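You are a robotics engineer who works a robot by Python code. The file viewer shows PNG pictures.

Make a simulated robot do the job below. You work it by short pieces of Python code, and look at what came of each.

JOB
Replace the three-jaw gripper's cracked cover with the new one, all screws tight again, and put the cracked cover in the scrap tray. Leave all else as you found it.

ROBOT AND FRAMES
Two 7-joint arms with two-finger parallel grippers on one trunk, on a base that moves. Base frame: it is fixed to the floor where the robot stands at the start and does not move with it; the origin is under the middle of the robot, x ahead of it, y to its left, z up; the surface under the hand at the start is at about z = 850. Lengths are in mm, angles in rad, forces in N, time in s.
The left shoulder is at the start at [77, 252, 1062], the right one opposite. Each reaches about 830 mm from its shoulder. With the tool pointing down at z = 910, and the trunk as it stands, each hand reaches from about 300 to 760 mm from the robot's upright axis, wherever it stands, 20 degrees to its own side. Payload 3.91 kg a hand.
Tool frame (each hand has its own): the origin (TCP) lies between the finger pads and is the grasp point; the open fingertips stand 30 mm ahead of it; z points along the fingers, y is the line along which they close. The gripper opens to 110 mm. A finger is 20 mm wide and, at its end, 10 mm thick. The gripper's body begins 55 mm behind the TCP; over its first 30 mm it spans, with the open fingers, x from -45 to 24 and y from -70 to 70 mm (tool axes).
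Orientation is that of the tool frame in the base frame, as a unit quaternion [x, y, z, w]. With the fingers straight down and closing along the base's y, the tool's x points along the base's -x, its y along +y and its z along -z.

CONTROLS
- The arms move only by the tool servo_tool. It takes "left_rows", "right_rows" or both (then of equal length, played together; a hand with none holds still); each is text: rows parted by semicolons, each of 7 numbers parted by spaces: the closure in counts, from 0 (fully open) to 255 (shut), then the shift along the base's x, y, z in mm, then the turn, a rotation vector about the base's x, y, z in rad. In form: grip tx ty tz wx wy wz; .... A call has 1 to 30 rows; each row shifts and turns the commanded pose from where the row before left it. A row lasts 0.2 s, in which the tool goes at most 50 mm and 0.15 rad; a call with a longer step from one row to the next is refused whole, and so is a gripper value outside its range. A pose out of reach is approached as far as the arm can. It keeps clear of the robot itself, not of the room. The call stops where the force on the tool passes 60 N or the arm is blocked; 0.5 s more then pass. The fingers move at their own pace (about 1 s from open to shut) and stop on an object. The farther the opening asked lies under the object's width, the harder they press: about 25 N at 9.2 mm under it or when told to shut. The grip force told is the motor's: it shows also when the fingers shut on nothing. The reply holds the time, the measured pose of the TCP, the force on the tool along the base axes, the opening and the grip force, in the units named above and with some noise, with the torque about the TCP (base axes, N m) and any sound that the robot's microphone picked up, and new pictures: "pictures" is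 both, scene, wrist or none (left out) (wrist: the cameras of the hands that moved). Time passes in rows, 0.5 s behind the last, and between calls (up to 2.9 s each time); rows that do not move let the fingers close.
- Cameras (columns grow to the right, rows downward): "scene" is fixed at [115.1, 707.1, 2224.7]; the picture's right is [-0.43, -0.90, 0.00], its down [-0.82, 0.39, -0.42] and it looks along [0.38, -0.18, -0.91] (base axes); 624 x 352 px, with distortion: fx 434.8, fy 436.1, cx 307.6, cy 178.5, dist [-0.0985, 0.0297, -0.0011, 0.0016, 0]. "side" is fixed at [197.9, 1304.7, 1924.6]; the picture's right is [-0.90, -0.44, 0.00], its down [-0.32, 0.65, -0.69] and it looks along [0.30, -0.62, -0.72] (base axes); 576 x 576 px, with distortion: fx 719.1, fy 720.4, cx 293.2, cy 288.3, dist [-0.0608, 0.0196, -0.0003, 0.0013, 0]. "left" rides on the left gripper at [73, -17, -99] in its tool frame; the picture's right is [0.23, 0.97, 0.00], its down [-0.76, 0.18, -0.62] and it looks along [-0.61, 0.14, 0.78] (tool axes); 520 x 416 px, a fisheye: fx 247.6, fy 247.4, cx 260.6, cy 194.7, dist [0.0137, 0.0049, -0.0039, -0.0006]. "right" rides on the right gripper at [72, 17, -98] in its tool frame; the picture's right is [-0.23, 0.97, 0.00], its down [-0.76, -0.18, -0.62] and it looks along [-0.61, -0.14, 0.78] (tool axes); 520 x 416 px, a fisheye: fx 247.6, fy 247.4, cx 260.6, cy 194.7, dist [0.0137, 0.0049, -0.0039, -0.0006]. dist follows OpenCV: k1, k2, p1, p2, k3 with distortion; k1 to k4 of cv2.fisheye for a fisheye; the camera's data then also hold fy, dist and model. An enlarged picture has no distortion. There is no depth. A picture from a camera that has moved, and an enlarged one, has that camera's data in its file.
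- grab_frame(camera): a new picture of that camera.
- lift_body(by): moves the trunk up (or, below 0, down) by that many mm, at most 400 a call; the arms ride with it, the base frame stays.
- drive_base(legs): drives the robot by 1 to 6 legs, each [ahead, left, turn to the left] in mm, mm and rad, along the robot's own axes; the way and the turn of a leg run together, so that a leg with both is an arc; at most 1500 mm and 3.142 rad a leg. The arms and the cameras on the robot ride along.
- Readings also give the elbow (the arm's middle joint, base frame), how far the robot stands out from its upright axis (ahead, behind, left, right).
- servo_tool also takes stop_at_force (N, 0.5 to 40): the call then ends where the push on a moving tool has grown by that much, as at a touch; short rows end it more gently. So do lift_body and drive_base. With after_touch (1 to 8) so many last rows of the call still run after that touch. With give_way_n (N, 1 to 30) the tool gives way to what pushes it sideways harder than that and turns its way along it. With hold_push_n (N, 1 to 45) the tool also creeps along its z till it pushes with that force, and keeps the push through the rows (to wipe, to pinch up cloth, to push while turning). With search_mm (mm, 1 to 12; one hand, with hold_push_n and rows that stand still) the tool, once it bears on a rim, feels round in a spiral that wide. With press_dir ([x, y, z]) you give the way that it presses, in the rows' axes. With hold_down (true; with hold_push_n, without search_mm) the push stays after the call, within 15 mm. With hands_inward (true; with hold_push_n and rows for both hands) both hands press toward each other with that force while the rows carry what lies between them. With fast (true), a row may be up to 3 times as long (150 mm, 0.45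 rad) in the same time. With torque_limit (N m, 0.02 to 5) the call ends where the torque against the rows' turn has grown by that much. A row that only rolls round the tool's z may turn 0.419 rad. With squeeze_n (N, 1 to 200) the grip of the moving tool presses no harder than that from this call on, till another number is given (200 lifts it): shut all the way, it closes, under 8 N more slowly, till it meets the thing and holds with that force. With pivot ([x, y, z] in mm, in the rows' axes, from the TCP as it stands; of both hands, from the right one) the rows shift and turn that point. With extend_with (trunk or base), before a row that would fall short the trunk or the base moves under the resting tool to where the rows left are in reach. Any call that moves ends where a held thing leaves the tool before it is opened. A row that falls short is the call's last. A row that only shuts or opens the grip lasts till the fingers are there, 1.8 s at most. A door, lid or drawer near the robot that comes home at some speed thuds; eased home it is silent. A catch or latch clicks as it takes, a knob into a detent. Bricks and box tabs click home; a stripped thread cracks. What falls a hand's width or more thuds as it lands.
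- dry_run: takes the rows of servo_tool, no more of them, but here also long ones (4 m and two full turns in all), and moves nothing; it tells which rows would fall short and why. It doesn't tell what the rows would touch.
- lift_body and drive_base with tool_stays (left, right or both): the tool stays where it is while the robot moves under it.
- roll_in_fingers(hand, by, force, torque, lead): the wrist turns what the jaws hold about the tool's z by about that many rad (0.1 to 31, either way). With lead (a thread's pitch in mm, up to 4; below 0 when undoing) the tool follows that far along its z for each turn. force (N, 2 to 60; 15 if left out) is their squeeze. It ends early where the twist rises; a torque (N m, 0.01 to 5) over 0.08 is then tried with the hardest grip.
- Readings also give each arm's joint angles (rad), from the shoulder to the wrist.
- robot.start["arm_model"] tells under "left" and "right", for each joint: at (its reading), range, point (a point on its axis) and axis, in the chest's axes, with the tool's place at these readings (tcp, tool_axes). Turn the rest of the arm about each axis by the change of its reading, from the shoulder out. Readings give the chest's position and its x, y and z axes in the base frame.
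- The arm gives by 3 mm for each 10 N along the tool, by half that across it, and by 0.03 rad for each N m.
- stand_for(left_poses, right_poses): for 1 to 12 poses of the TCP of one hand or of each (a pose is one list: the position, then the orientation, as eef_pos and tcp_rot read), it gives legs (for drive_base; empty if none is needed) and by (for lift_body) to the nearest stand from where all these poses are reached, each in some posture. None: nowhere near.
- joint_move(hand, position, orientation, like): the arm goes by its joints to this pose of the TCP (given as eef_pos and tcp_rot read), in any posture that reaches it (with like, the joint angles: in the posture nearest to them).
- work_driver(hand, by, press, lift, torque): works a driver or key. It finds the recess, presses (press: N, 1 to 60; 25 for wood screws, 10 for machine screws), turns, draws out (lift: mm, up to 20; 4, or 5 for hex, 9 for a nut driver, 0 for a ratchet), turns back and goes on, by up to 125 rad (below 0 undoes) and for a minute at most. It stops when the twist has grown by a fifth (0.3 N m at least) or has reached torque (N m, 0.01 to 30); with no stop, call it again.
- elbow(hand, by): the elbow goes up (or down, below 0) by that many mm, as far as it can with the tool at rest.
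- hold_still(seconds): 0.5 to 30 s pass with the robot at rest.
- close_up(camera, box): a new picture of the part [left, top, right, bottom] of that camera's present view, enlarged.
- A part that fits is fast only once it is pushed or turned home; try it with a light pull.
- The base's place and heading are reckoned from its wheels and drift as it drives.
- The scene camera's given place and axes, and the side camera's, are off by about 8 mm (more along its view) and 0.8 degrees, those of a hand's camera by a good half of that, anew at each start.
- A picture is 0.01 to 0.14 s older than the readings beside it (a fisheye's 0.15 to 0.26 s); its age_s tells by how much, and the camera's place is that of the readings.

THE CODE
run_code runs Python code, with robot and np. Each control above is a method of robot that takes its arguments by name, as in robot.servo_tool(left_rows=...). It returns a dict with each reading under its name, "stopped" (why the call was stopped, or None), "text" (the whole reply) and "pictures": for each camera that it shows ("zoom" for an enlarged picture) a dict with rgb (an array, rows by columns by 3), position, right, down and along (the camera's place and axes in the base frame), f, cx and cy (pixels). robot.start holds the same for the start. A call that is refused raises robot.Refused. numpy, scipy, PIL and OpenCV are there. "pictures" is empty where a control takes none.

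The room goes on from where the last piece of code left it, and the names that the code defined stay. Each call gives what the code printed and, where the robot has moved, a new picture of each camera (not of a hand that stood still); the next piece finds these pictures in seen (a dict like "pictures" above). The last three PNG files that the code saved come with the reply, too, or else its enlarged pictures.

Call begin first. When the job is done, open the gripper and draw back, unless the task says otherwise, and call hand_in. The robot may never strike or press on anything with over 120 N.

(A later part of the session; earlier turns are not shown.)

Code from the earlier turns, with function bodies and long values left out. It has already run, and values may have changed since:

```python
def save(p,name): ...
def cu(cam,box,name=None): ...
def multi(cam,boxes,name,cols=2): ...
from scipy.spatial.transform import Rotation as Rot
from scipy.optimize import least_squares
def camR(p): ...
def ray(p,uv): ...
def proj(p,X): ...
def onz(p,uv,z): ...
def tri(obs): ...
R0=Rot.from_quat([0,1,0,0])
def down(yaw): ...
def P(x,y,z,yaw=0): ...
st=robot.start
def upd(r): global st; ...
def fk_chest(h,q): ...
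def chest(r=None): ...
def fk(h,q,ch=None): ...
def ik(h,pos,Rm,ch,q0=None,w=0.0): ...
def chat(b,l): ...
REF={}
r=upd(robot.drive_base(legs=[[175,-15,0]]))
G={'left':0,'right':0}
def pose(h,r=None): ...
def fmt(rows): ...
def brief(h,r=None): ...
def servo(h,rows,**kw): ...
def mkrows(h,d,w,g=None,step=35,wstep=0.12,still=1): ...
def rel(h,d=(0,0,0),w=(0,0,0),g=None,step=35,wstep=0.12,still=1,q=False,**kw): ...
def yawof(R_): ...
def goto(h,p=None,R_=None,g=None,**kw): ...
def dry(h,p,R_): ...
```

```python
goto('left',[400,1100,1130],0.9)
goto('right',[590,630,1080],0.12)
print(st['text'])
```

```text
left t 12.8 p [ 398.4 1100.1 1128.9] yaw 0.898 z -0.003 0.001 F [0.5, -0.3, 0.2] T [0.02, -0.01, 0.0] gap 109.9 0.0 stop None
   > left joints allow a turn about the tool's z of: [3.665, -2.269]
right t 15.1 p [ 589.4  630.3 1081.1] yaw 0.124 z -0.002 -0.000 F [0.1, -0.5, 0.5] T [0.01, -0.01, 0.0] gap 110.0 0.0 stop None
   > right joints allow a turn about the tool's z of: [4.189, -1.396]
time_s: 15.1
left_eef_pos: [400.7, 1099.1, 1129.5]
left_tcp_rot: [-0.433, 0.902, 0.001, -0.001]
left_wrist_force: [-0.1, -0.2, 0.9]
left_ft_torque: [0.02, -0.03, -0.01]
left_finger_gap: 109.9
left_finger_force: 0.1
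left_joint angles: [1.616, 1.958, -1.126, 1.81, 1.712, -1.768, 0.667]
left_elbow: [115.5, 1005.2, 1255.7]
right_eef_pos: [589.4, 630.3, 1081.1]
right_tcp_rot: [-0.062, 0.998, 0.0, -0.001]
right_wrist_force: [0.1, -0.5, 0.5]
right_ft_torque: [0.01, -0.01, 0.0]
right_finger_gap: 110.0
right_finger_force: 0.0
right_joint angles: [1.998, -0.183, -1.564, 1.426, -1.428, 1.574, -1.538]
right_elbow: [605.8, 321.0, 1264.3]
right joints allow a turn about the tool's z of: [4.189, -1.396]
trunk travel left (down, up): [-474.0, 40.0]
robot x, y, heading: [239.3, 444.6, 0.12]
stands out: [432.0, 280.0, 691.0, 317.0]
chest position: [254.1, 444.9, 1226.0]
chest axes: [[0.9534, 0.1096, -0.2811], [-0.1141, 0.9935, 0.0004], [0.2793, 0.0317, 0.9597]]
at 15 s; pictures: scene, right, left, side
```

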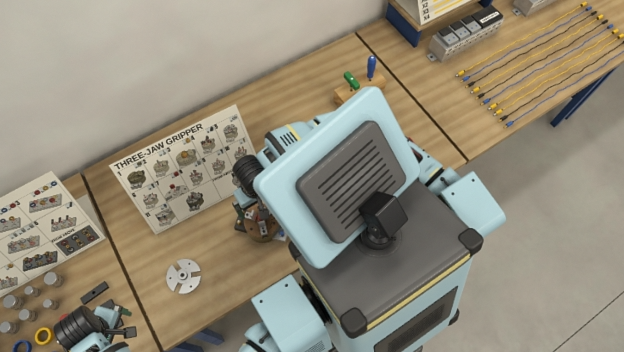

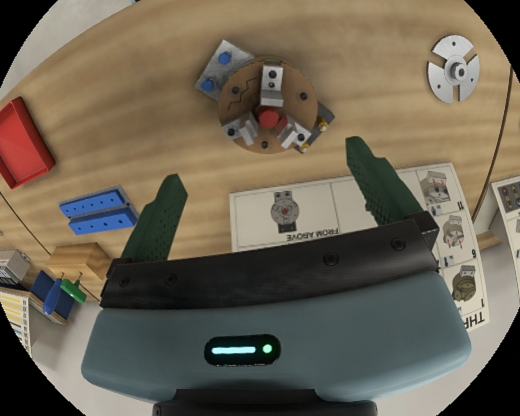

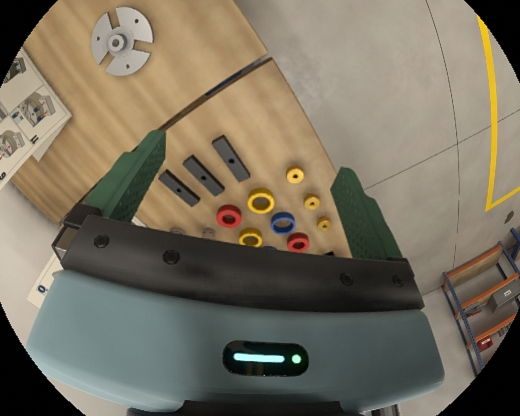

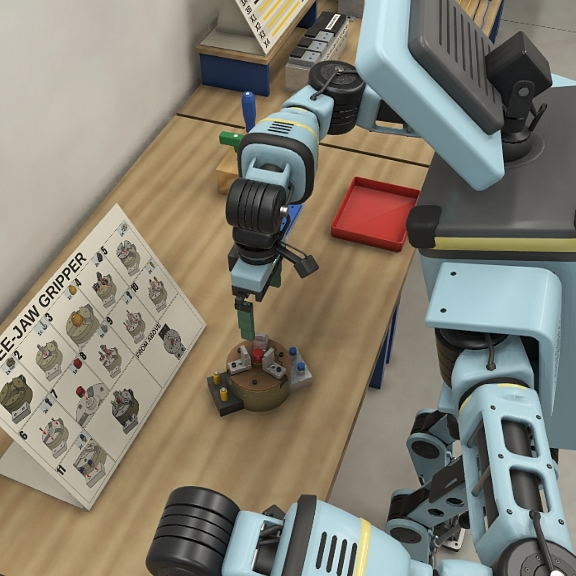

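```python
rs=[robot.grab_frame(camera='right') for i in range(6)]
print(rs[0].keys())
for r in rs:
    p=r['pictures']['right']; print(r.get('time_s'),p['position'],p['along']*1000,r.get('right_eef_pos'))
r=robot.close_up(camera='right',box=[190,30,350,170]); print(r['text']); z=r['pictures']['zoom']; print({k:v for k,v in z.items() if k!='rgb'},z['rgb'].shape)
save(z,'a.png')
for i in range(4):
    r=upd(robot.hold_still(seconds=0.5)); print(r['right_eef_pos'],r['right_tcp_rot'],r['right_joint angles'])
```

```text
dict_keys(['stopped', 'text', 'taken', 'pictures'])
None [ 517.7  638.  1178.1] [ 618.   -68.1 -783.2] None
None [ 517.7  638.  1178.1] [ 618.   -68.1 -783.2] None
None [ 517.7  638.  1178.1] [ 618.   -68.1 -783.2] None
None [ 517.7  638.  1178.1] [ 618.   -68.1 -783.2] None
None [ 517.7  638.  1178.1] [ 618.   -68.1 -783.2] None
None [ 517.7  638.  1178.1] [ 618.   -68.1 -783.2] None
2.66 times; it has an f, cx and cy of its own
{'position': array([ 517.7,  638. , 1178.1]), 'right': array([ 0.11,  0.99, -0.  ]), 'down': array([ 0.78, -0.08,  0.62]), 'along': array([ 0.62, -0.07, -0.78]), 'f': 658.9, 'cx': 226.7, 'cy': 563.1, 'age_s': 0.208} (520, 520, 3)
[589.3, 630.6, 1081.2] [-0.062, 0.998, 0.0, -0.001] [1.998, -0.183, -1.564, 1.428, -1.428, 1.574, -1.538]
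[589.4, 630.7, 1081.2] [-0.062, 0.998, 0.0, -0.001] [1.998, -0.183, -1.564, 1.428, -1.428, 1.574, -1.538]
[589.4, 630.7, 1081.3] [-0.062, 0.998, 0.0, -0.001] [1.998, -0.183, -1.564, 1.428, -1.428, 1.574, -1.538]
[589.4, 630.7, 1081.3] [-0.062, 0.998, 0.0, -0.001] [1.998, -0.183, -1.564, 1.428, -1.428, 1.574, -1.538]
at 17 s; pictures: scene, side, a.png
```

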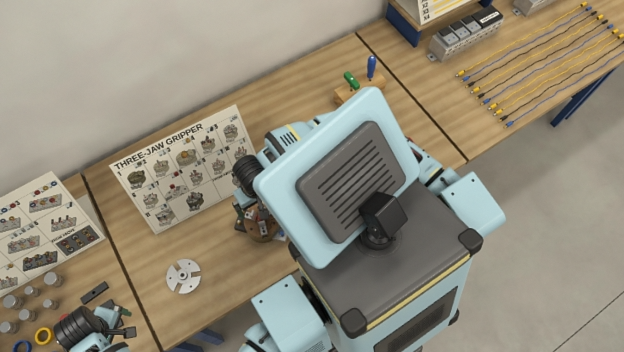

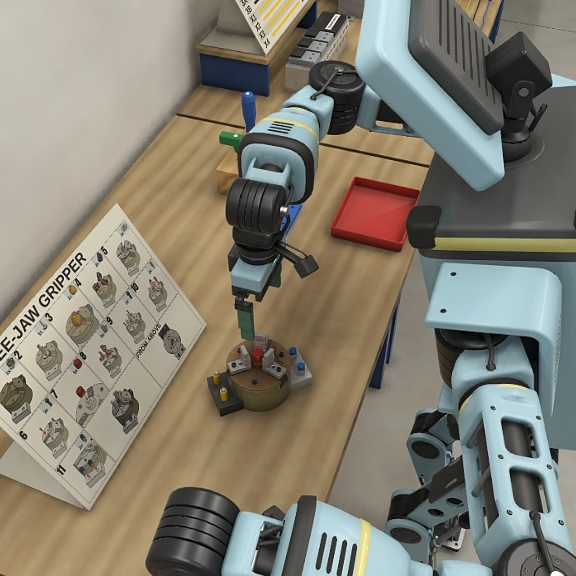

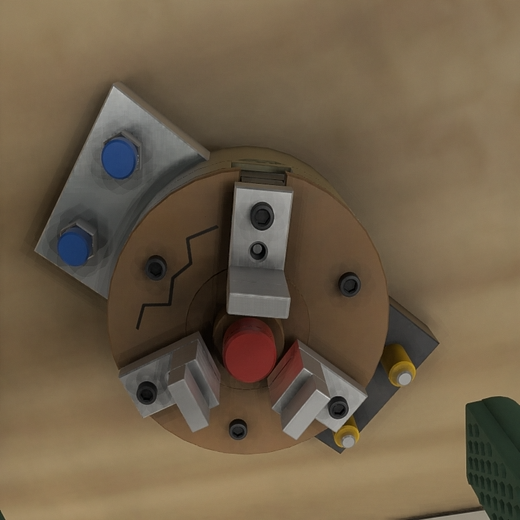

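```python
CAL={'right':np.zeros(6),'left':np.zeros(6),'side':np.zeros(6),'scene':np.zeros(6)}  # in camera axes: shift mm, rotvec
def corr(p,c=None):
    c=CAL[p['cam']] if c is None else c
    Rn=camR(p); u,_,vt=np.linalg.svd(Rn); Rn=u@vt
    q=dict(p); q['position']=np.array(p['position'])+Rn.T@c[:3]
    Rn2=Rot.from_rotvec(c[3:6]).as_matrix().T@Rn
    q['right'],q['down'],q['along']=Rn2
    return q
def full(cam):
    p=robot.grab_frame(camera=cam)['pictures'][cam]; p=dict(p); p['cam']=cam; return p
def snap(cam,X,half):
    f=full(cam); fc=corr(f); X=np.array(X,float)
    uv=proj(fc,X); d=np.linalg.norm(X-fc['position']); s=half*f['f']/d
    H,W=f['rgb'].shape[:2]
    box=[max(0,uv[0]-s),max(0,uv[1]-s),min(W,uv[0]+s),min(H,uv[1]+s)]
    z=dict(cu(cam,[int(round(b)) for b in box])); z['cam']=cam
    if cam in('left','right'): z['tcp']=pose(cam)
    return z
def tile(ims,name,cols=3):
    ims=[np.asarray(i['rgb'] if isinstance(i,dict) else i) for i in ims]
    h=max(i.shape[0] for i in ims); w=max(i.shape[1] for i in ims)
    rows=(len(ims)+cols-1)//cols
    out=np.zeros((h*rows,w*min(cols,len(ims)),3),np.uint8)
    for k,i in enumerate(ims):
        out[(k//cols)*h:(k//cols)*h+i.shape[0],(k%cols)*w:(k%cols)*w+i.shape[1]]=i
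    save(out,name)
def settle(s=0.6): return upd(robot.hold_still(seconds=s))
V=[]
A0=np.array([590,638,930.])
for (dx,dz,yaw) in [(-30,1035,0.12),(-30,1035,1.1),(10,1035,0.12),(-30,1035,-0.9),(-30,1035,-1.9),(-30,1035,-2.9),(-50,1110,-2.0),(-50,1110,-0.5)]:
    p=np.array([A0[0]+dx*np.cos(yaw),A0[1]+dx*np.sin(yaw),dz])
    goto('right',p,yaw,q=True); settle(); brief('right')
    V.append(snap('right',A0,72))
tile(V[:4],'a.png',2); tile(V[4:],'b.png',2)
```

```text
right t 18.6 p [ 561.2  634.8 1034.9] yaw 0.114 z 0.000 -0.002 F [-0.1, -0.2, -0.8] T [0.01, 0.0, 0.0] gap 110.0 0.0 stop None
right t 21.4 p [ 576.7  611.5 1033.9] yaw 1.103 z 0.002 0.004 F [-1.0, 0.6, 0.0] T [0.01, 0.01, -0.01] gap 110.0 0.0 stop None
right t 24.2 p [ 598.8  637.9 1035.3] yaw 0.120 z -0.002 -0.004 F [0.2, 0.0, 0.0] T [-0.02, -0.01, 0.02] gap 110.0 0.0 stop None
right t 27.2 p [ 572.1  662.6 1035.7] yaw -0.900 z 0.008 0.007 F [0.9, 0.3, 0.0] T [-0.02, -0.02, 0.03] gap 110.0 0.1 stop None
right t 30.0 p [ 599.7  665.4 1035.2] yaw -1.896 z -0.003 0.000 F [0.1, 0.8, 0.4] T [0.01, -0.03, -0.04] gap 110.0 0.1 stop None
right t 33.0 p [ 620.9  646.3 1032.9] yaw -2.901 z -0.001 0.006 F [0.8, 1.2, -0.5] T [-0.02, 0.04, -0.02] gap 110.0 0.2 stop None
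right t 34.6 p [ 614.9  662.4 1069.1] yaw -2.505 z -0.001 0.004 F [-0.4, 0.2, 1.0] T [0.0, 0.01, -0.03] gap 110.0 0.0 stop None
right t 37.6 p [ 575.1  662.9 1092.9] yaw -1.320 z -0.004 0.005 F [0.4, -0.2, 0.5] T [-0.01, 0.02, -0.01] gap 110.0 0.0 stop None
at 38 s; pictures: scene, right, side, a.png, b.png
```

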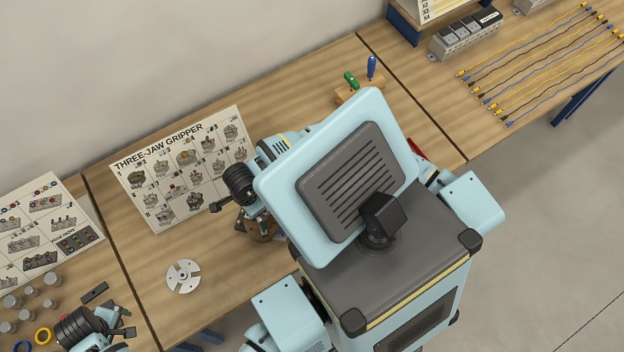

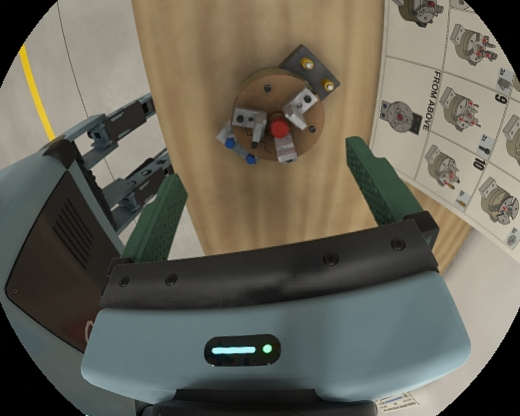

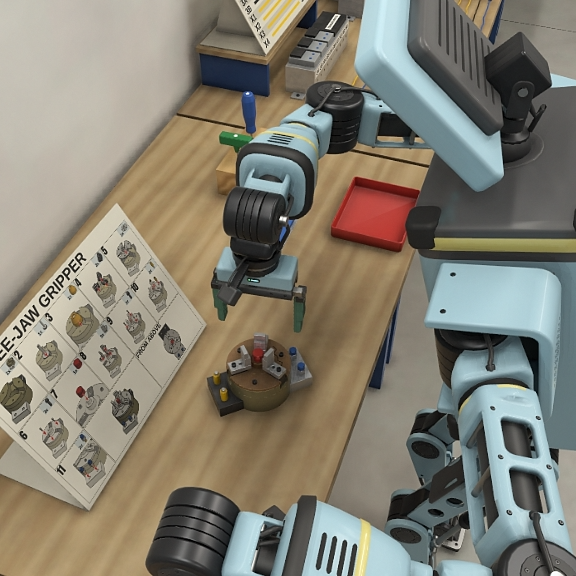

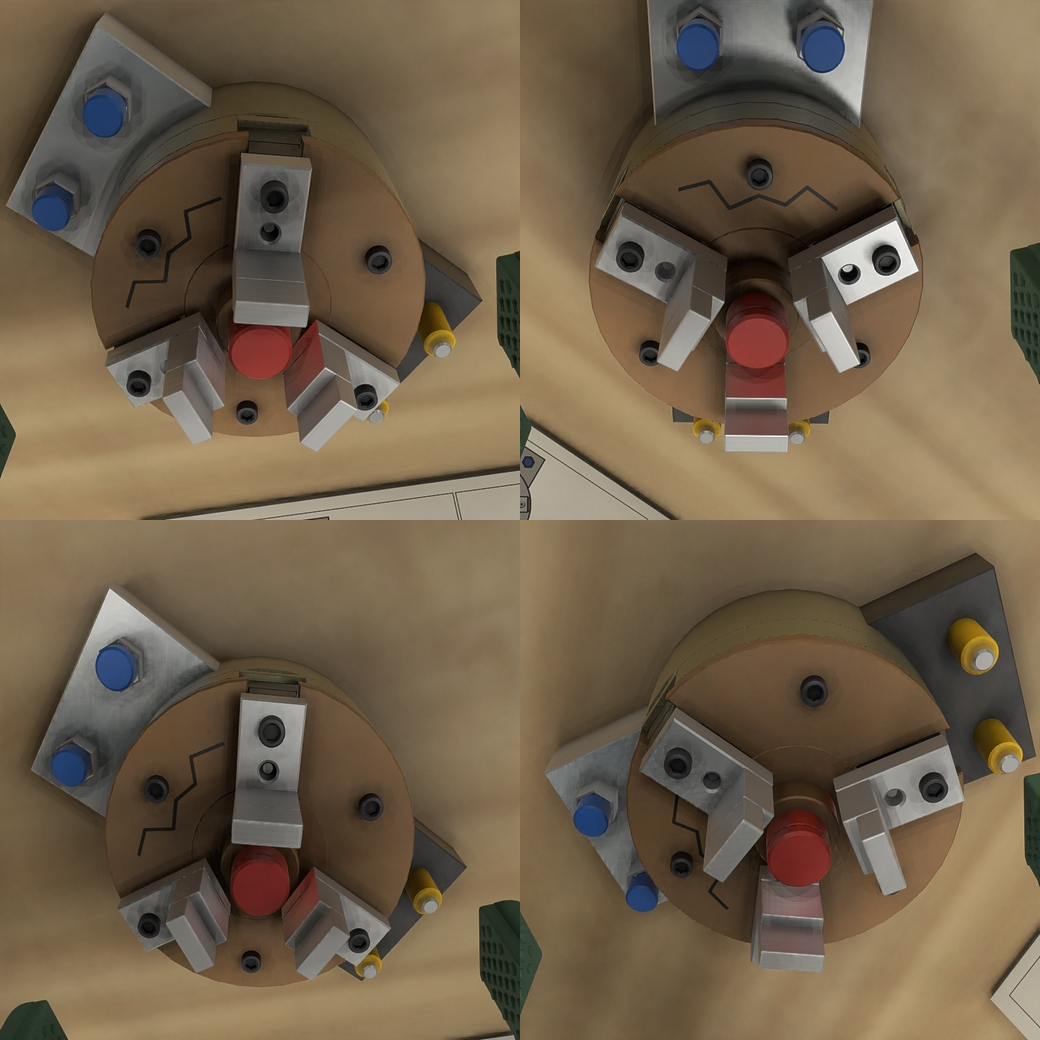

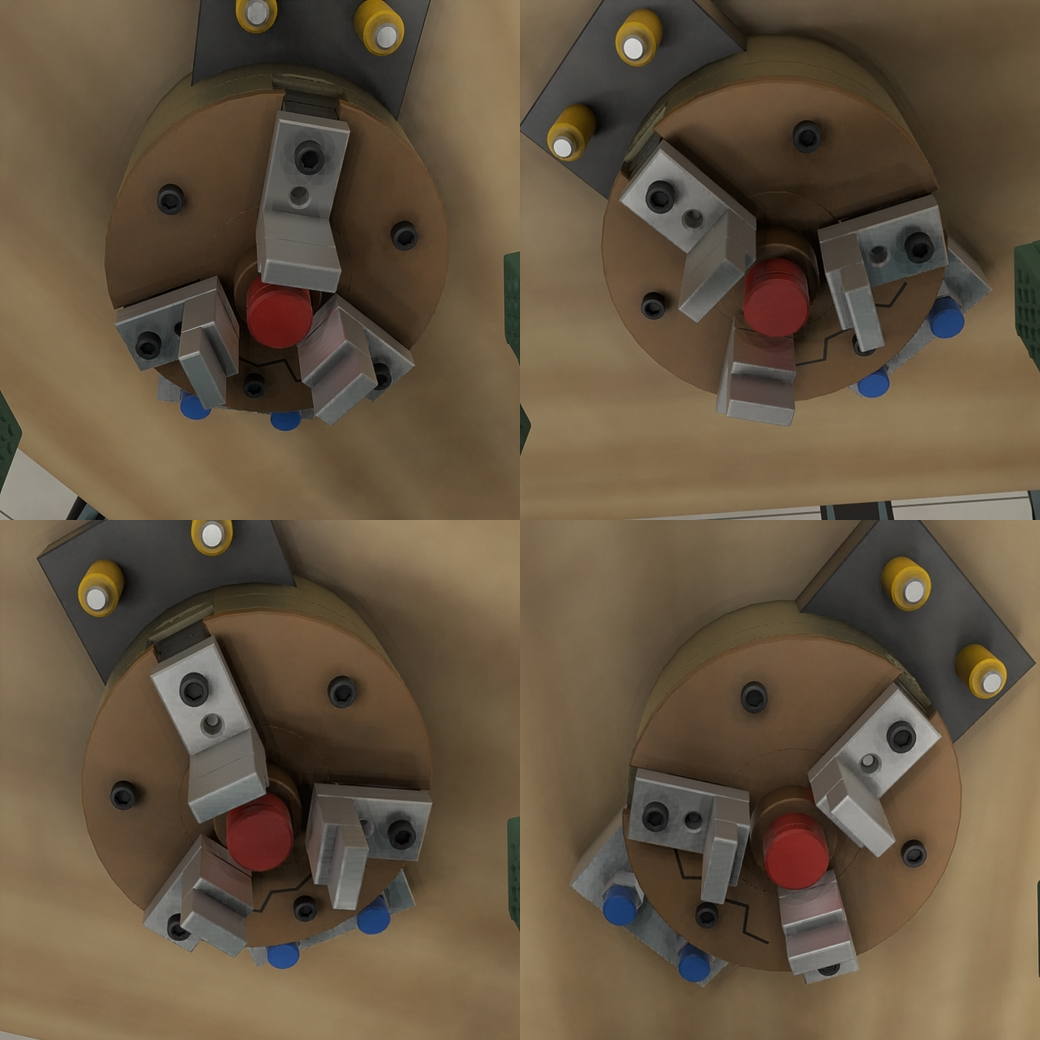

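```python
yaw=-0.5;dx=-50
p=np.array([A0[0]+dx*np.cos(yaw),A0[1]+dx*np.sin(yaw),1110])
dry('right',p,yaw)
r=goto('right',p,yaw); print(r['text'])
```

```text
right hand would fall short: row 1 (row 1: the arm would meet the robot's body; short by 34.0 mm and 0.82 rad; no clear posture reaches the last pose from here; it does with the base 71.0 mm ahead and 71.0 to the left; it does with the tool turned by [0.122, 0.227, 0.0] rad about the base axes; with extend_with the robot looks for a place from which the rows are in reach)
right t 37.8 p [ 575.2  662.9 1092.8] yaw -1.320 z -0.004 0.005 F [0.2, -0.2, 0.7] T [-0.01, -0.01, -0.03] gap 110.0 0.1 stop None
   > right hand out of reach, approached as far as the arm can: row 1 (row 1: the arm would meet the robot's body; short by 5.0 mm and 0.122 rad)
   > right joints allow a turn about the tool's z of: [0.0, -2.793]
time_s: 37.8
left_eef_pos: [399.3, 1101.1, 1129.7]
left_tcp_rot: [-0.433, 0.902, 0.001, -0.001]
left_wrist_force: [0.4, 0.5, -0.5]
left_ft_torque: [-0.01, -0.02, -0.01]
left_finger_gap: 109.9
left_finger_force: 0.0
left_joint angles: [1.618, 1.96, -1.122, 1.81, 1.714, -1.77, 0.667]
left_elbow: [112.6, 1003.9, 1255.6]
right_eef_pos: [575.2, 662.9, 1092.8]
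right_tcp_rot: [0.613, 0.79, 0.001, -0.003]
right_wrist_force: [0.2, -0.2, 0.7]
right_ft_torque: [-0.01, -0.01, -0.03]
right_finger_gap: 110.0
right_finger_force: 0.1
right_joint angles: [1.946, -0.29, -1.464, 1.319, -1.506, 1.669, -0.087]
right_elbow: [593.6, 356.2, 1247.0]
right hand out of reach, approached as far as the arm can: row 1 (row 1: the arm would meet the robot's body; short by 5.0 mm and 0.122 rad)
right joints allow a turn about the tool's z of: [0.0, -2.793]
trunk travel left (down, up): [-474.0, 40.0]
robot x, y, heading: [239.3, 444.7, 0.12]
stands out: [430.0, 280.0, 692.0, 320.0]
chest position: [255.0, 444.2, 1225.6]
chest axes: [[0.9528, 0.1095, -0.2832], [-0.1142, 0.9935, 0.0], [0.2814, 0.0323, 0.9591]]
at 38 s; pictures: scene, side
```

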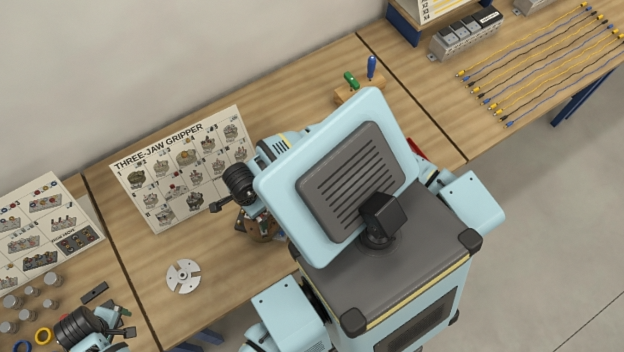

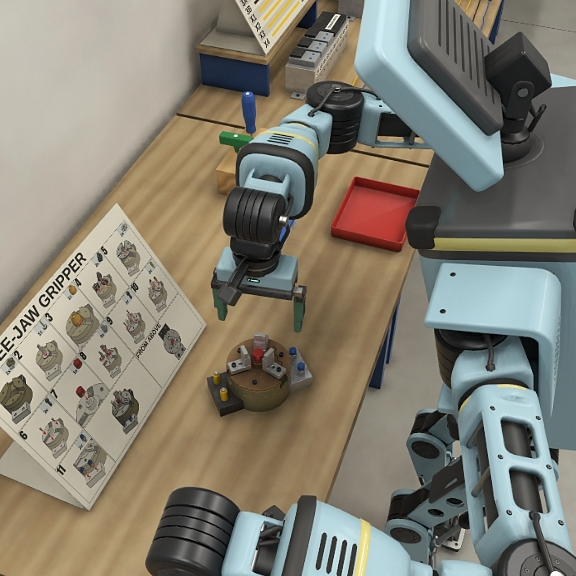

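```python
OB=[
dict(F0=(274,199),F1=(138,386),F2=(366,399),C0=(147,245),C1=(246,413),C2=(379,261),cap=(260,351),B0=(104,118),B1=(51,211),S0=(443,351)),
dict(F0=(886,262),F1=(629,259),C0=(760,176),C1=(648,354),cap=(757,341),B0=(824,50),B1=(698,48)),
dict(F0=(271,732),F1=(148,926),F2=(359,942),C0=(156,790),C1=(251,962),C2=(371,808),cap=(260,888),B0=(115,668),B1=(69,767),S0=(431,906)),
dict(F0=(677,765),F2=(935,789),C2=(815,692),C0=(681,865),cap=(799,857),S0=(983,660),S1=(1009,763),B0=(590,819)),
dict(F2=(310,159),F0=(147,346),C2=(170,201),C1=(404,237),C0=(254,386),cap=(279,319),S0=(257,15),S1=(386,36)),
dict(F2=(659,198),F1=(918,248),C1=(807,138),C2=(652,307),cap=(776,308),S1=(633,48),S0=(562,148),B1=(947,319),B0=(873,385)),
dict(F2=(194,691),F1=(401,835),C1=(343,693),C2=(123,797),C0=(305,910),cap=(259,842),S0=(96,599),S1=(211,536)),
dict(F0=(655,818),F2=(902,738),C2=(753,698),C1=(915,855),C0=(706,916),cap=(795,859),S0=(913,592),S1=(991,683))]
OB=[{k:np.array(v)%520 for k,v in o.items()} for o in OB]
def bundle(V,OB,cam='right',prior=True,verbose=True):
    names=sorted({k for o in OB for k in o})
    X0=np.array([tri([(corr(v),o[n]) for v,o in zip(V,OB) if n in o])[0] for n in names])
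    def f(x):
        X=dict(zip(names,x[6:].reshape(-1,3))); e=[]
        for v,o in zip(V,OB):
            c=corr(v,x[:6])
            for n in o: e+=list((proj(c,X[n])-o[n])*np.linalg.norm(X[n]-c['position'])/c['f']/0.2)
        return np.r_[e,x[:3]/4,x[3:6]/0.008]
    s=least_squares(f,np.r_[CAL[cam],X0.ravel()],x_scale='jac',loss='soft_l1')
    cov=np.linalg.inv(s.jac.T@s.jac); sd=np.sqrt(np.diag(cov))
    e=f(s.x)[:-6]*0.2
    if verbose:
        print('cal',s.x[:3],s.x[3:6]*1000,'sd',sd[:3],sd[3:6]*1000,'rms',e.std())
        k=0
        for o in OB:
            ee=e[k:k+2*len(o)].reshape(-1,2);k+=2*len(o); print(' view mean',ee.mean(0),'sd',ee.std(0))
    return s.x[:6],dict(zip(names,s.x[6:].reshape(-1,3)))
c,X=bundle(V,OB); CAL['right']=c
for n in X: print(n,X[n])
```

```text
cal [ 2.65  2.72 -9.17] [ 25.63 -17.96  30.11] sd [0.46 4.3  5.58] [2.   2.18 2.74] rms 0.5953169291743178
 view mean [-0.14 -0.22] sd [0.18 0.52]
 view mean [0.12 0.18] sd [0.39 0.31]
 view mean [0.12 0.08] sd [0.17 0.27]
 view mean [0.16 0.18] sd [0.34 0.27]
 view mean [-0.45 -0.19] sd [0.28 0.36]
 view mean [0.06 0.42] sd [0.11 0.27]
 view mean [ 0.81 -1.72] sd [0.24 0.31]
 view mean [-0.48 -0.03] sd [0.49 0.09]
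B0 [534.44 598.11 899.39]
B1 [562.34 572.26 898.21]
C0 [568.55 607.07 924.69]
C1 [637.9  628.24 924.54]
C2 [584.84 678.26 925.79]
F0 [554.5  647.59 940.19]
F1 [609.87 595.91 940.19]
F2 [627.12 670.2  940.86]
S0 [631.96 703.15 909.02]
S1 [659.64 677.74 908.98]
cap [597.12 637.95 950.38]
at 38 s; pictures: none, as the robot has not moved
```

```python
CAL['right']=np.zeros(6)
c,X=bundle(V[:6],OB[:6])
for n in X: print(n,X[n])
for v in V:
    p,R_=v['tcp']; print(R_.inv().apply(v['position']-p), R_.inv().apply(v['along'])*1000, v['age_s'],v['f'],v['cx'],v['cy'])
```

```text
cal [ 2.67 -8.08 -1.88] [  3.2  -17.44  28.62] sd [0.52 3.44 4.16] [3.76 2.39 2.46] rms 0.2940486527648774
 view mean [-0.19 -0.27] sd [0.24 0.28]
 view mean [0.02 0.31] sd [0.32 0.27]
 view mean [0.04 0.02] sd [0.17 0.17]
 view mean [0.23 0.18] sd [0.27 0.11]
 view mean [-0.14 -0.33] sd [0.15 0.29]
 view mean [0.16 0.04] sd [0.21 0.09]
B0 [535.42 598.67 893.31]
B1 [562.91 573.01 890.94]
C0 [568.84 607.06 916.39]
C1 [637.95 628.42 916.43]
C2 [585.   677.9  916.71]
F0 [554.55 647.4  931.04]
F1 [610.34 595.92 930.48]
F2 [627.22 670.07 931.33]
S0 [631.77 702.43 900.96]
S1 [658.96 677.41 900.33]
cap [597.27 637.93 940.72]
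[ 72.75  16.8  -98.33] [-606.03 -140.75  782.91] 0.211 725.2 233.4 432.5
[ 73.74  16.14 -98.04] [-604.72 -141.36  783.86] 0.216 722.6 228.1 425.2
[ 72.31  15.68 -97.1 ] [-606.99 -141.52  781.9 ] 0.204 608.0 258.6 533.9
[ 71.28  17.32 -98.47] [-605.4  -145.66  782.53] 0.192 726.8 240.3 432.1
[ 72.6   18.28 -97.48] [-606.47 -140.71  782.57] 0.197 726.8 240.3 430.6
[ 72.38  17.77 -98.76] [-606.3  -141.44  782.62] 0.218 728.8 229.8 422.9
[ 72.25  17.13 -98.08] [-608.14 -142.29  780.89] 0.195 824.1 208.4 498.1
[ 70.83  17.71 -97.22] [-610.05 -142.02  779.57] 0.199 854.1 208.3 567.4
at 38 s; pictures: none, as the robot has not moved
```

```python
p0=robot.start['pictures']['right']; tp,tR=pose('right',robot.start)
MOUNT={}
for h in('left','right'):
    sg=1 if h=='right' else -1
    pp=robot.start['pictures'][h]; tp,tR=pose(h,robot.start)
    MOUNT[h]=(np.array([72.5,17*sg,-98.3]),tR.inv().apply(camR(pp)))
print(MOUNT)
def viatcp(v):
    p,R_=v['tcp']; m=MOUNT[v['cam']]; q=dict(v); q['position']=p+R_.apply(m[0]); q['right'],q['down'],q['along']=R_.apply(m[1]); return q
c,X=bundle([viatcp(v) for v in V],OB)
for n in X: print(n,X[n])
c,X=bundle([viatcp(v) for v in V[:6]],OB[:6])
for v in V:
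    w=viatcp(v); print(v['position']-w['position'], Rot.from_matrix(camR(v).T@camR(w)).as_rotvec()*1000)
```

```text
{'left': (array([ 72.5, -17. , -98.3]), array([[ 0.23,  0.97,  0.  ],
       [-0.76,  0.18, -0.62],
       [-0.61,  0.14,  0.78]])), 'right': (array([ 72.5,  17. , -98.3]), array([[-0.23,  0.97,  0.  ],
       [-0.76, -0.18, -0.62],
       [-0.61, -0.14,  0.78]]))}
cal [  0.29  27.02 -50.48] [-11.58  -3.92  14.6 ] sd [0.45 6.07 7.91] [2.4  2.16 2.56] rms 0.6828028208855326
 view mean [ 0.07 -0.55] sd [0.13 0.3 ]
 view mean [-0.29 -0.05] sd [0.51 0.24]
 view mean [-0.03 -0.04] sd [0.18 0.18]
 view mean [-0.01  1.04] sd [0.42 0.31]
 view mean [ 0.04 -0.18] sd [0.24 0.18]
 view mean [0.09 1.73] sd [0.29 0.76]
 view mean [-0.27 -0.93] sd [0.12 0.39]
 view mean [0.47 0.25] sd [0.3  0.21]
B0 [536.24 598.5  956.32]
B1 [564.22 573.48 954.5 ]
C0 [568.58 607.6  980.77]
C1 [637.3  629.96 980.25]
C2 [583.39 678.07 980.23]
F0 [553.6  647.38 994.21]
F1 [609.92 597.18 994.64]
F2 [625.58 671.26 994.24]
S0 [629.3  703.26 965.07]
S1 [656.87 678.94 962.95]
cap [ 596.29  638.66 1003.78]
cal [  1.56   6.79 -21.53] [-4.06 -8.37 15.18] sd [0.66 5.85 7.64] [4.33 2.81 3.08] rms 0.6126003828420622
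 view mean [ 0.18 -0.43] sd [0.21 0.31]
 view mean [-0.72 -0.04] sd [0.46 0.27]
 view mean [ 0.03 -0.02] sd [0.24 0.14]
 view mean [-0.08  0.82] sd [0.37 0.33]
 view mean [ 0.22 -1.1 ] sd [0.16 0.73]
 view mean [-0.09  0.7 ] sd [0.18 0.52]
[-0.22 -0.23  0.03] [0.93 0.23 0.8 ]
[ 0.21 -1.49 -0.27] [-1.38  1.11  0.58]
[ 0.34 -1.3  -1.2 ] [ 2.43 -1.49 -2.09]
[ 1.   -0.76  0.17] [-1.32  1.99 -2.93]
[ 1.24 -0.32 -0.82] [-0.74 -0.72  1.04]
[ 0.07 -0.77  0.45] [-1.75  0.18 -1.12]
[-0.13 -0.25 -0.23] [-0.14  3.01  1.68]
[ 1.09 -1.43 -1.09] [-5.02 -3.56 -2.89]
at 38 s; pictures: none, as the robot has not moved
```

```python
goto('right',[620,600,1070],-1.0)
r=upd(robot.drive_base(legs=[[35,65,0]])); print(r['text'])
for p,y in [([554,647,1120],0.1),([585,678,1120],-0.5),([585,678,1120],-2.0),([627,670,1130],-1.0),([896,163,1010],0.12),([896,163,1100],0.12),([583,115,900],0.12),([750,190,900],0.12)]:
    print(p,y,end=' '); dry('right',p,y)
```

```text
right t 39.0 p [ 619.8  598.9 1068.5] yaw -1.002 z 0.004 -0.000 F [0.6, -0.1, 0.0] T [-0.03, -0.01, -0.05] gap 110.0 0.1 stop None
   > right joints allow a turn about the tool's z of: [3.491, -2.443]
time_s: 40.7
left_eef_pos: [426.6, 1169.0, 1129.7]
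left_tcp_rot: [-0.433, 0.902, 0.001, -0.001]
left_wrist_force: [0.5, 0.1, 0.2]
left_ft_torque: [-0.03, 0.02, -0.02]
left_finger_gap: 109.9
left_finger_force: 0.0
left_joint angles: [1.618, 1.96, -1.122, 1.81, 1.714, -1.77, 0.665]
left_elbow: [140.8, 1072.3, 1254.4]
right_eef_pos: [647.0, 668.5, 1067.8]
right_tcp_rot: [0.481, 0.877, 0.0, 0.004]
right_wrist_force: [0.3, 0.0, 0.2]
right_ft_torque: [-0.05, -0.01, -0.01]
right_finger_gap: 110.0
right_finger_force: 0.1
right_joint angles: [1.899, -0.084, -1.496, 1.478, -1.543, 1.648, -0.461]
right_elbow: [651.9, 361.4, 1234.8]
trunk travel left (down, up): [-474.0, 41.0]
robot x, y, heading: [267.0, 511.6, 0.115]
stands out: [464.0, 280.0, 693.0, 311.0]
chest position: [282.5, 515.2, 1224.5]
chest axes: [[0.9527, 0.1092, -0.2836], [-0.1141, 0.9935, -0.0007], [0.2817, 0.033, 0.9589]]
[554, 647, 1120] 0.1 every row is in reach
[585, 678, 1120] -0.5 every row is in reach
[585, 678, 1120] -2.0 every row is in reach
[627, 670, 1130] -1.0 every row is in reach
[896, 163, 1010] 0.12 every row is in reach
[896, 163, 1100] 0.12 every row is in reach
[583, 115, 900] 0.12 every row is in reach
[750, 190, 900] 0.12 every row is in reach
at 41 s; pictures: scene, right, left, side
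```

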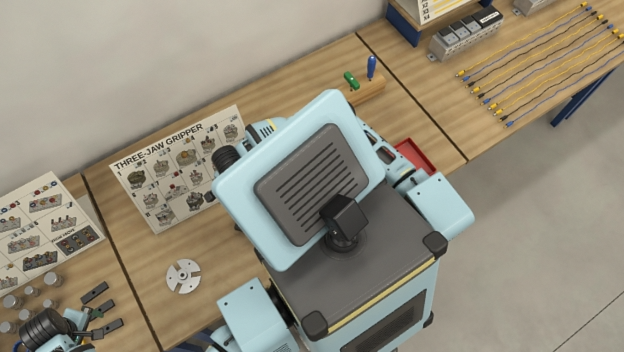

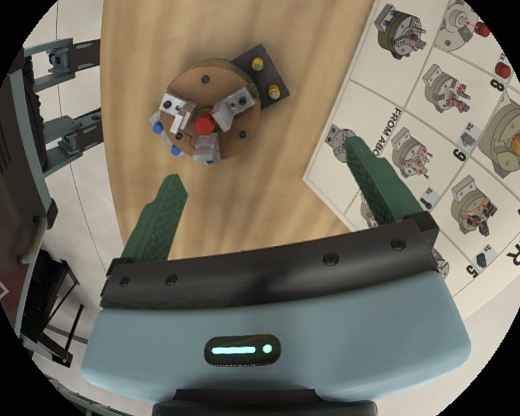

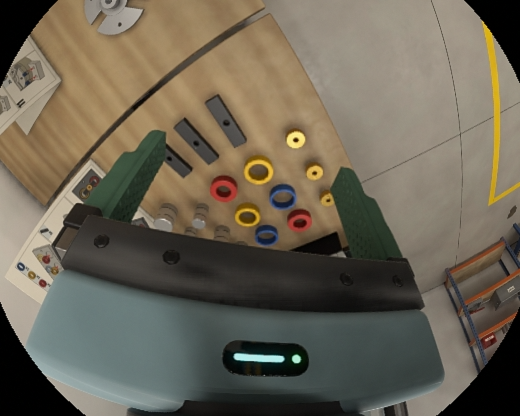

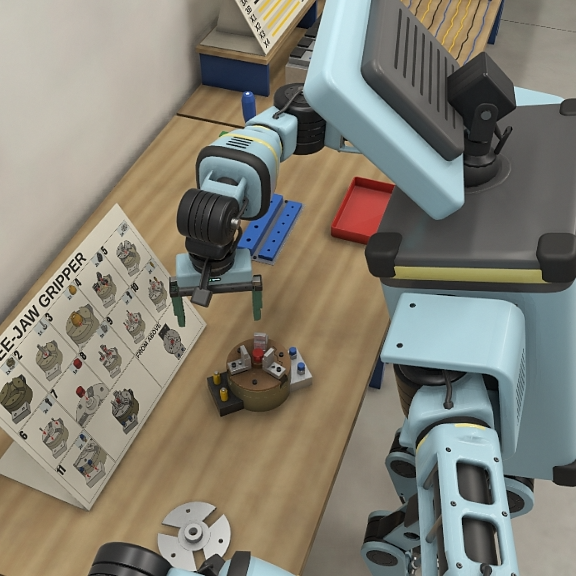

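```python
goto('right',[600,480,1050],-1.2)
goto('right',[580,440,960],-1.2)
def grip(h,g,**kw):
    r=servo(h,[[g,0,0,0,0,0,0]]*2,**kw); return r
FV=[]
for g in [0,70,140,200,255]:
    grip('right',g); settle(); p,R_=pose('right'); gap=st['right_finger_gap']
    print(g,gap,st['right_finger_force'],p)
    for sg in ([-1,1] if gap>30 else [0]):
        z=snap('right',p+R_.apply([0,sg*(gap/2+3),18]),30); z['gap']=gap; z['sg']=sg; FV.append(z)
tile(FV[:4],'a.png',2); tile(FV[4:],'b.png',2)
save(snap('side',p,70),'c.png')
```

```text
right t 42.4 p [ 600.   478.4 1050.4] yaw -1.195 z 0.000 0.000 F [0.0, 0.7, 0.0] T [-0.01, 0.02, 0.01] gap 110.0 0.1 stop None
   > right joints allow a turn about the tool's z of: [3.142, -2.793]
right t 43.4 p [579.9 440.6 960.5] yaw -1.201 z 0.001 0.002 F [0.7, -0.6, -0.6] T [0.02, 0.0, -0.02] gap 110.0 0.1 stop None
   > right joints allow a turn about the tool's z of: [3.142, -2.967]
0 110.0 0.1 [579.9 441.  960.8]
70 80.2 0.1 [579.9 440.9 960.8]
140 50.2 0.1 [579.9 440.9 960.8]
200 24.0 0.0 [579.9 440.9 960.8]
255 0.0 19.6 [579.9 440.9 960.8]
at 51 s; pictures: scene, right, side, a.png, b.png, c.png
```

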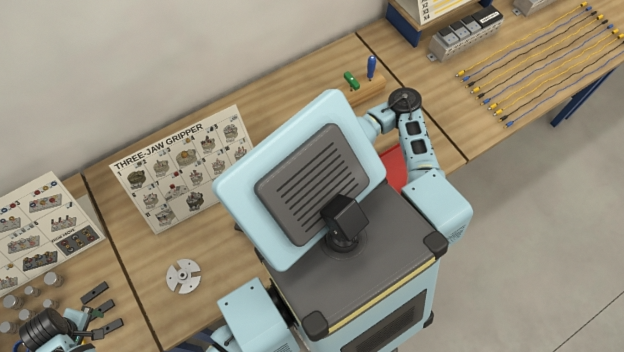

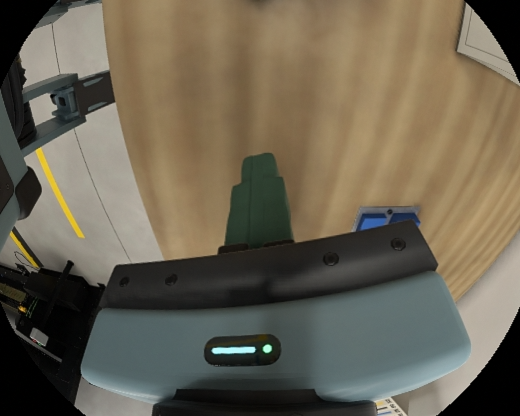

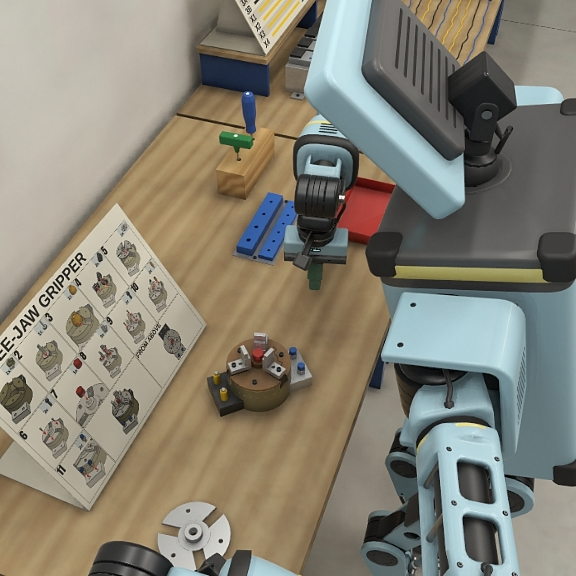

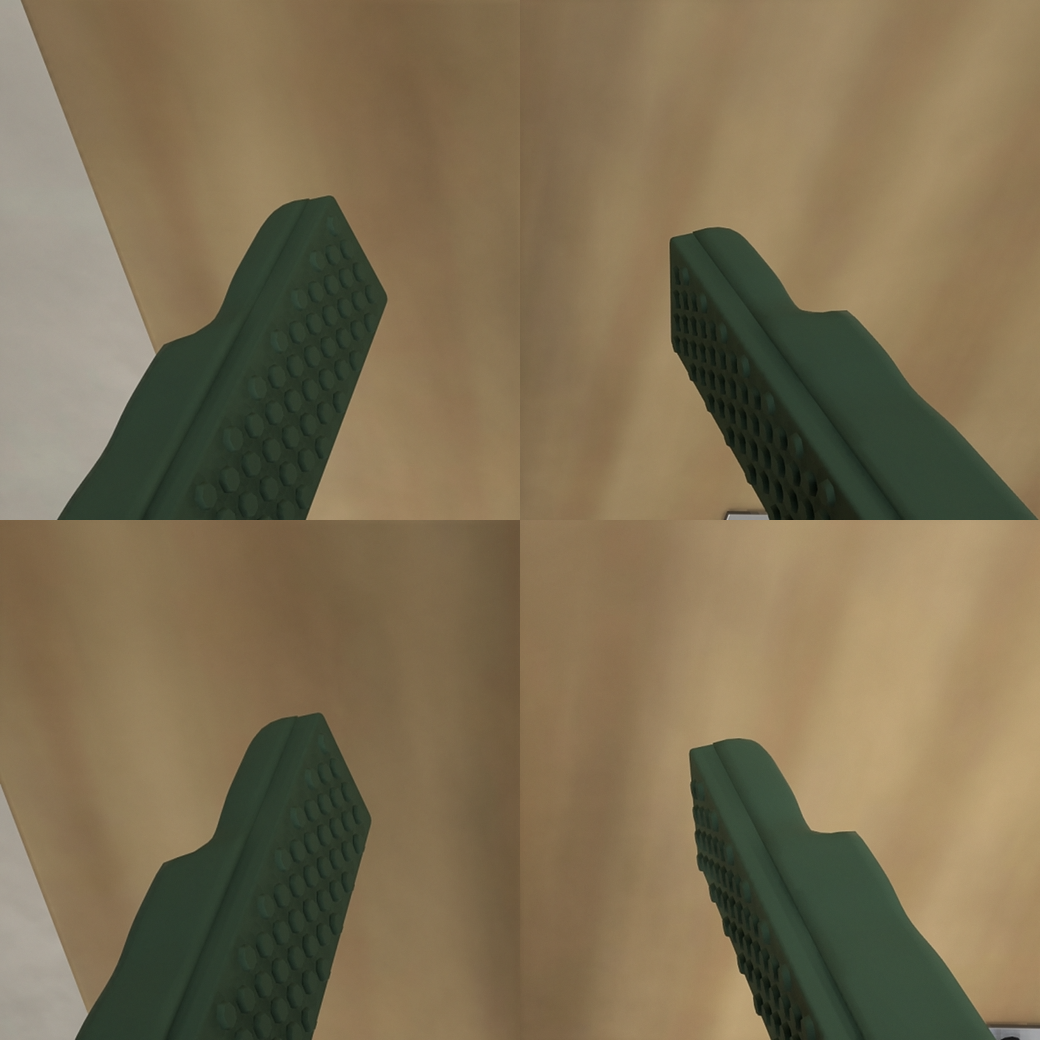

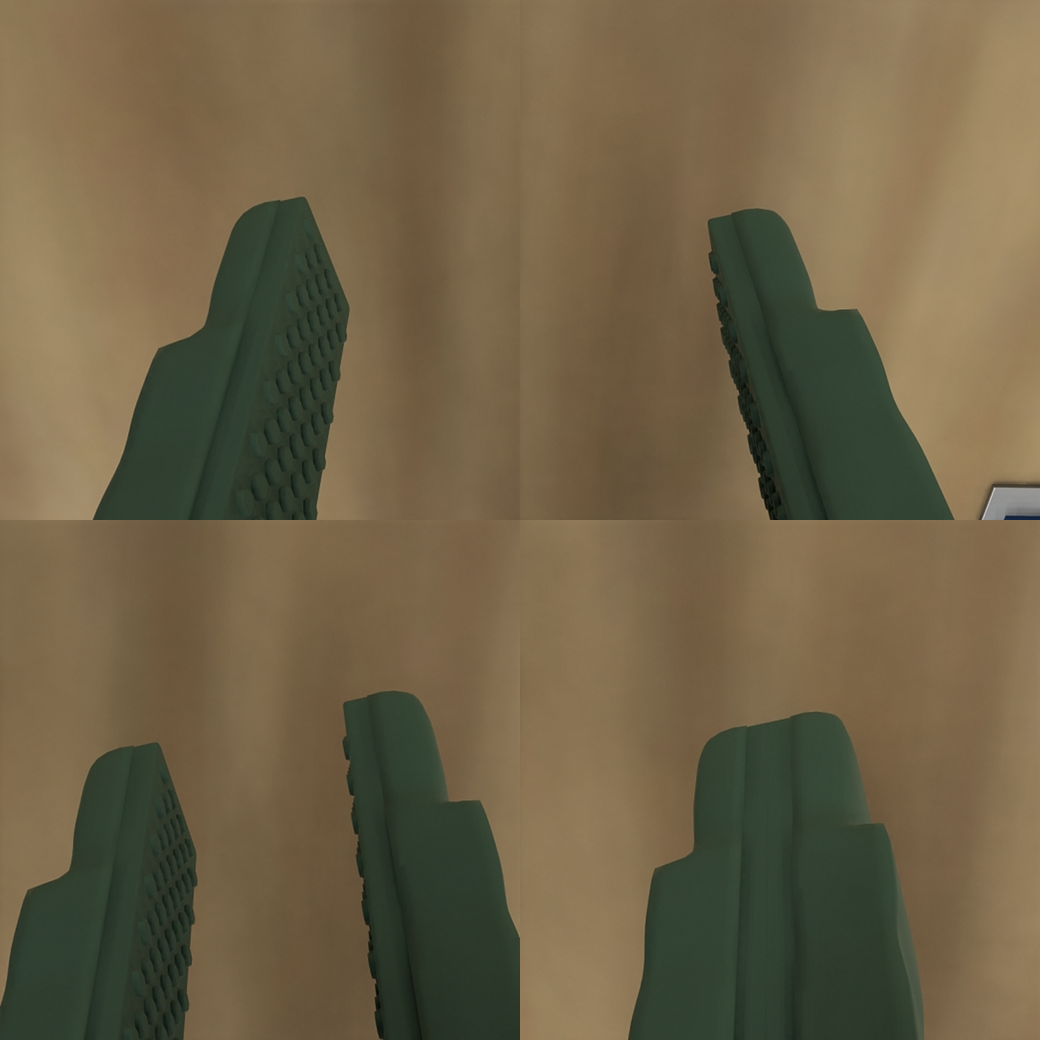

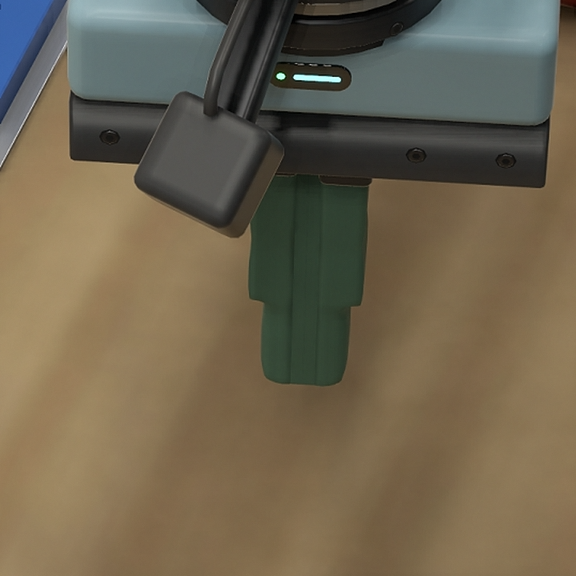

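```python
grip('right',140)
FO=[(0,1,-1,(332,196)),(0,-1,-1,(387,298)),(1,1,1,(670,238)),(1,-1,1,(672,345)),(2,1,-1,(321,713)),(2,-1,-1,(371,820)),(3,1,1,(689,750)),(4,1,-1,(304,197)),(4,-1,-1,(349,307)),(5,1,1,(708,220)),(6,1,-1,(158,743)),(6,-1,-1,(196,856)),(6,1,1,(343,703))]
def intool(v,c=None):
    m=MOUNT[v['cam']]; q=dict(v); q['position']=m[0]; q['right'],q['down'],q['along']=m[1]; return corr(q,c)
def asm(a):
    cx,cy,th,rc,zc,rf,zf,zcap,rb,wb,zb,rs_,ws,zs=a
    def pt(r,ang,z,t=0): return np.array([cx+r*np.cos(ang)-t*np.sin(ang),cy+r*np.sin(ang)+t*np.cos(ang),z])
    k=2*np.pi/3
    return dict(F2=pt(rf,th,zf),F0=pt(rf,th+k,zf),F1=pt(rf,th-k,zf),C0=pt(rc,th+np.pi,zc),C1=pt(rc,th+np.pi+k,zc),C2=pt(rc,th+np.pi-k,zc),cap=pt(0,0,zcap),
      B0=pt(rb,th+np.pi,zb,-wb),B1=pt(rb,th+np.pi,zb,wb),S0=pt(rs_,th,zs,ws),S1=pt(rs_,th,zs,-ws))
a0=np.array([597.3,637.9,0.82,42,916.5,44,931,941,71,19,892,71,19,900.5])
def fit2(V,OB,sp=0.6,sr=0.002):
    n=len(V)
    def f(x):
        c=x[:6]; X=asm(x[6:20]); hw,pad=x[20:22]; N=x[22:].reshape(n,6); e=[]
        for v,o,nn in zip(V,OB,N):
            v2=dict(v); T=v['tcp'][0]; Rn=Rot.from_rotvec(nn[3:])
            v2['position']=T+Rn.apply(v['position']-T)+nn[:3]; v2['right'],v2['down'],v2['along']=Rn.apply(camR(v))
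            cc=corr(v2,c)
            for k in o: e+=list((proj(cc,X[k])-o[k])*np.linalg.norm(X[k]-cc['position'])/cc['f']/0.2)
        for i,sx,sy,uv in FO:
            cc=intool(FV[i],c); Pp=[sx*hw,sy*(FV[i]['gap']/2+pad),30]
            e+=list((proj(cc,Pp)-np.array(uv)%520)*150/cc['f']/0.15)
        return np.r_[e,c[:3]/4,c[3:]/0.01,(hw-9.8)/0.5,pad/0.5,N[:,:3].ravel()/sp,N[:,3:].ravel()/sr]
    s=least_squares(f,np.r_[np.zeros(6),a0,9.8,0,np.zeros(6*n)],x_scale='jac')
    sd=np.sqrt(np.diag(np.linalg.inv(s.jac.T@s.jac)))
    print('cost',2*s.cost,len(s.fun)-len(s.x)); print('cal',s.x[:3],s.x[3:6]*1000,'sd',sd[:3],sd[3:6]*1000); print('asm',s.x[6:22]);print('sd',sd[6:22])
    print(s.x[22:].reshape(n,6)*[1,1,1,1000,1000,1000])
    m=sum(2*len(o) for o in OB); print('rms',s.fun[:m].std()*0.2,s.fun[m:m+26].round(1))
    return s.x
x1=fit2(V,OB); x2=fit2([viatcp(v) for v in V],OB)
```

```text
cost 234.79000561313072 148
cal [ -0.46  -4.27 -11.18] [ 0.92 -0.29  6.39] sd [0.26 0.37 0.41] [2.31 1.58 1.04]
asm [596.99 637.82   0.85  42.71 922.46  44.72 937.16 946.97  72.27  18.94 898.16  72.28  18.8  906.08   9.67   0.7 ]
sd [0.24 0.24 0.   0.14 0.71 0.14 0.62 0.59 0.27 0.09 0.88 0.25 0.08 0.8  0.06 0.1 ]
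[[-0.06 -0.3  -0.5  -1.66  0.28 -1.05]
 [ 0.07  0.18  0.32  0.49  0.23  2.24]
 [ 0.25  1.    0.69 -1.34 -1.26  0.98]
 [-0.12 -0.72 -0.64 -0.32 -2.35  0.24]
 [-0.36  0.13  0.52 -0.69  0.72 -0.35]
 [-0.68 -0.27  0.52 -0.64 -0.39 -2.04]
 [ 1.18 -0.24 -1.24 -0.85 -1.92 -0.67]
 [-0.28  0.21  0.32  1.46  1.05  0.54]]
rms 0.2336427243504826 [-0.4 -0.6  0.5  0.2  0.3  0.7 -0.3 -1.2 -0.6 -0.1  0.1  0.2  0.8  0.2 -0.2 -0.2 -0.2  1.5 -0.3  0.4  0.3 -0.5  0.4 -1.1 -0.8  0.3]
cost 233.91195169612413 148
cal [ -0.62  -4.76 -11.23] [-2.15  0.69  6.87] sd [0.27 0.37 0.41] [2.31 1.58 1.04]
asm [596.62 638.82   0.85  42.66 923.22  44.67 937.81 947.58  72.07  18.88 899.1   72.17  18.77 906.87   9.69   0.7 ]
sd [0.24 0.24 0.   0.14 0.71 0.14 0.62 0.59 0.27 0.09 0.87 0.25 0.08 0.79 0.06 0.1 ]
[[-0.55  0.55 -0.38 -1.17  1.14  0.41]
 [-0.22 -0.49  0.1  -0.61  0.44  2.85]
 [ 0.35  0.91  0.03 -0.61 -1.54 -0.17]
 [-0.13 -0.86 -0.24 -0.72 -1.65 -0.79]
 [ 0.58  0.63  0.11  0.2  -0.3   0.7 ]
 [-1.01 -0.21  1.18 -0.68 -0.53 -2.46]
 [ 0.34  0.33 -0.97  0.48 -0.33  0.83]
 [ 0.65 -0.87  0.17 -0.79 -1.04 -1.35]]
rms 0.23123438860205636 [-0.5 -0.6  0.6  0.2  0.3  0.7 -0.4 -1.2 -0.7 -0.1  0.1  0.1  0.8  0.2 -0.3 -0.2 -0.2  1.5 -0.3  0.4  0.3 -0.5  0.5 -1.1 -0.8  0.3]
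at 52 s; pictures: scene, right, side
```

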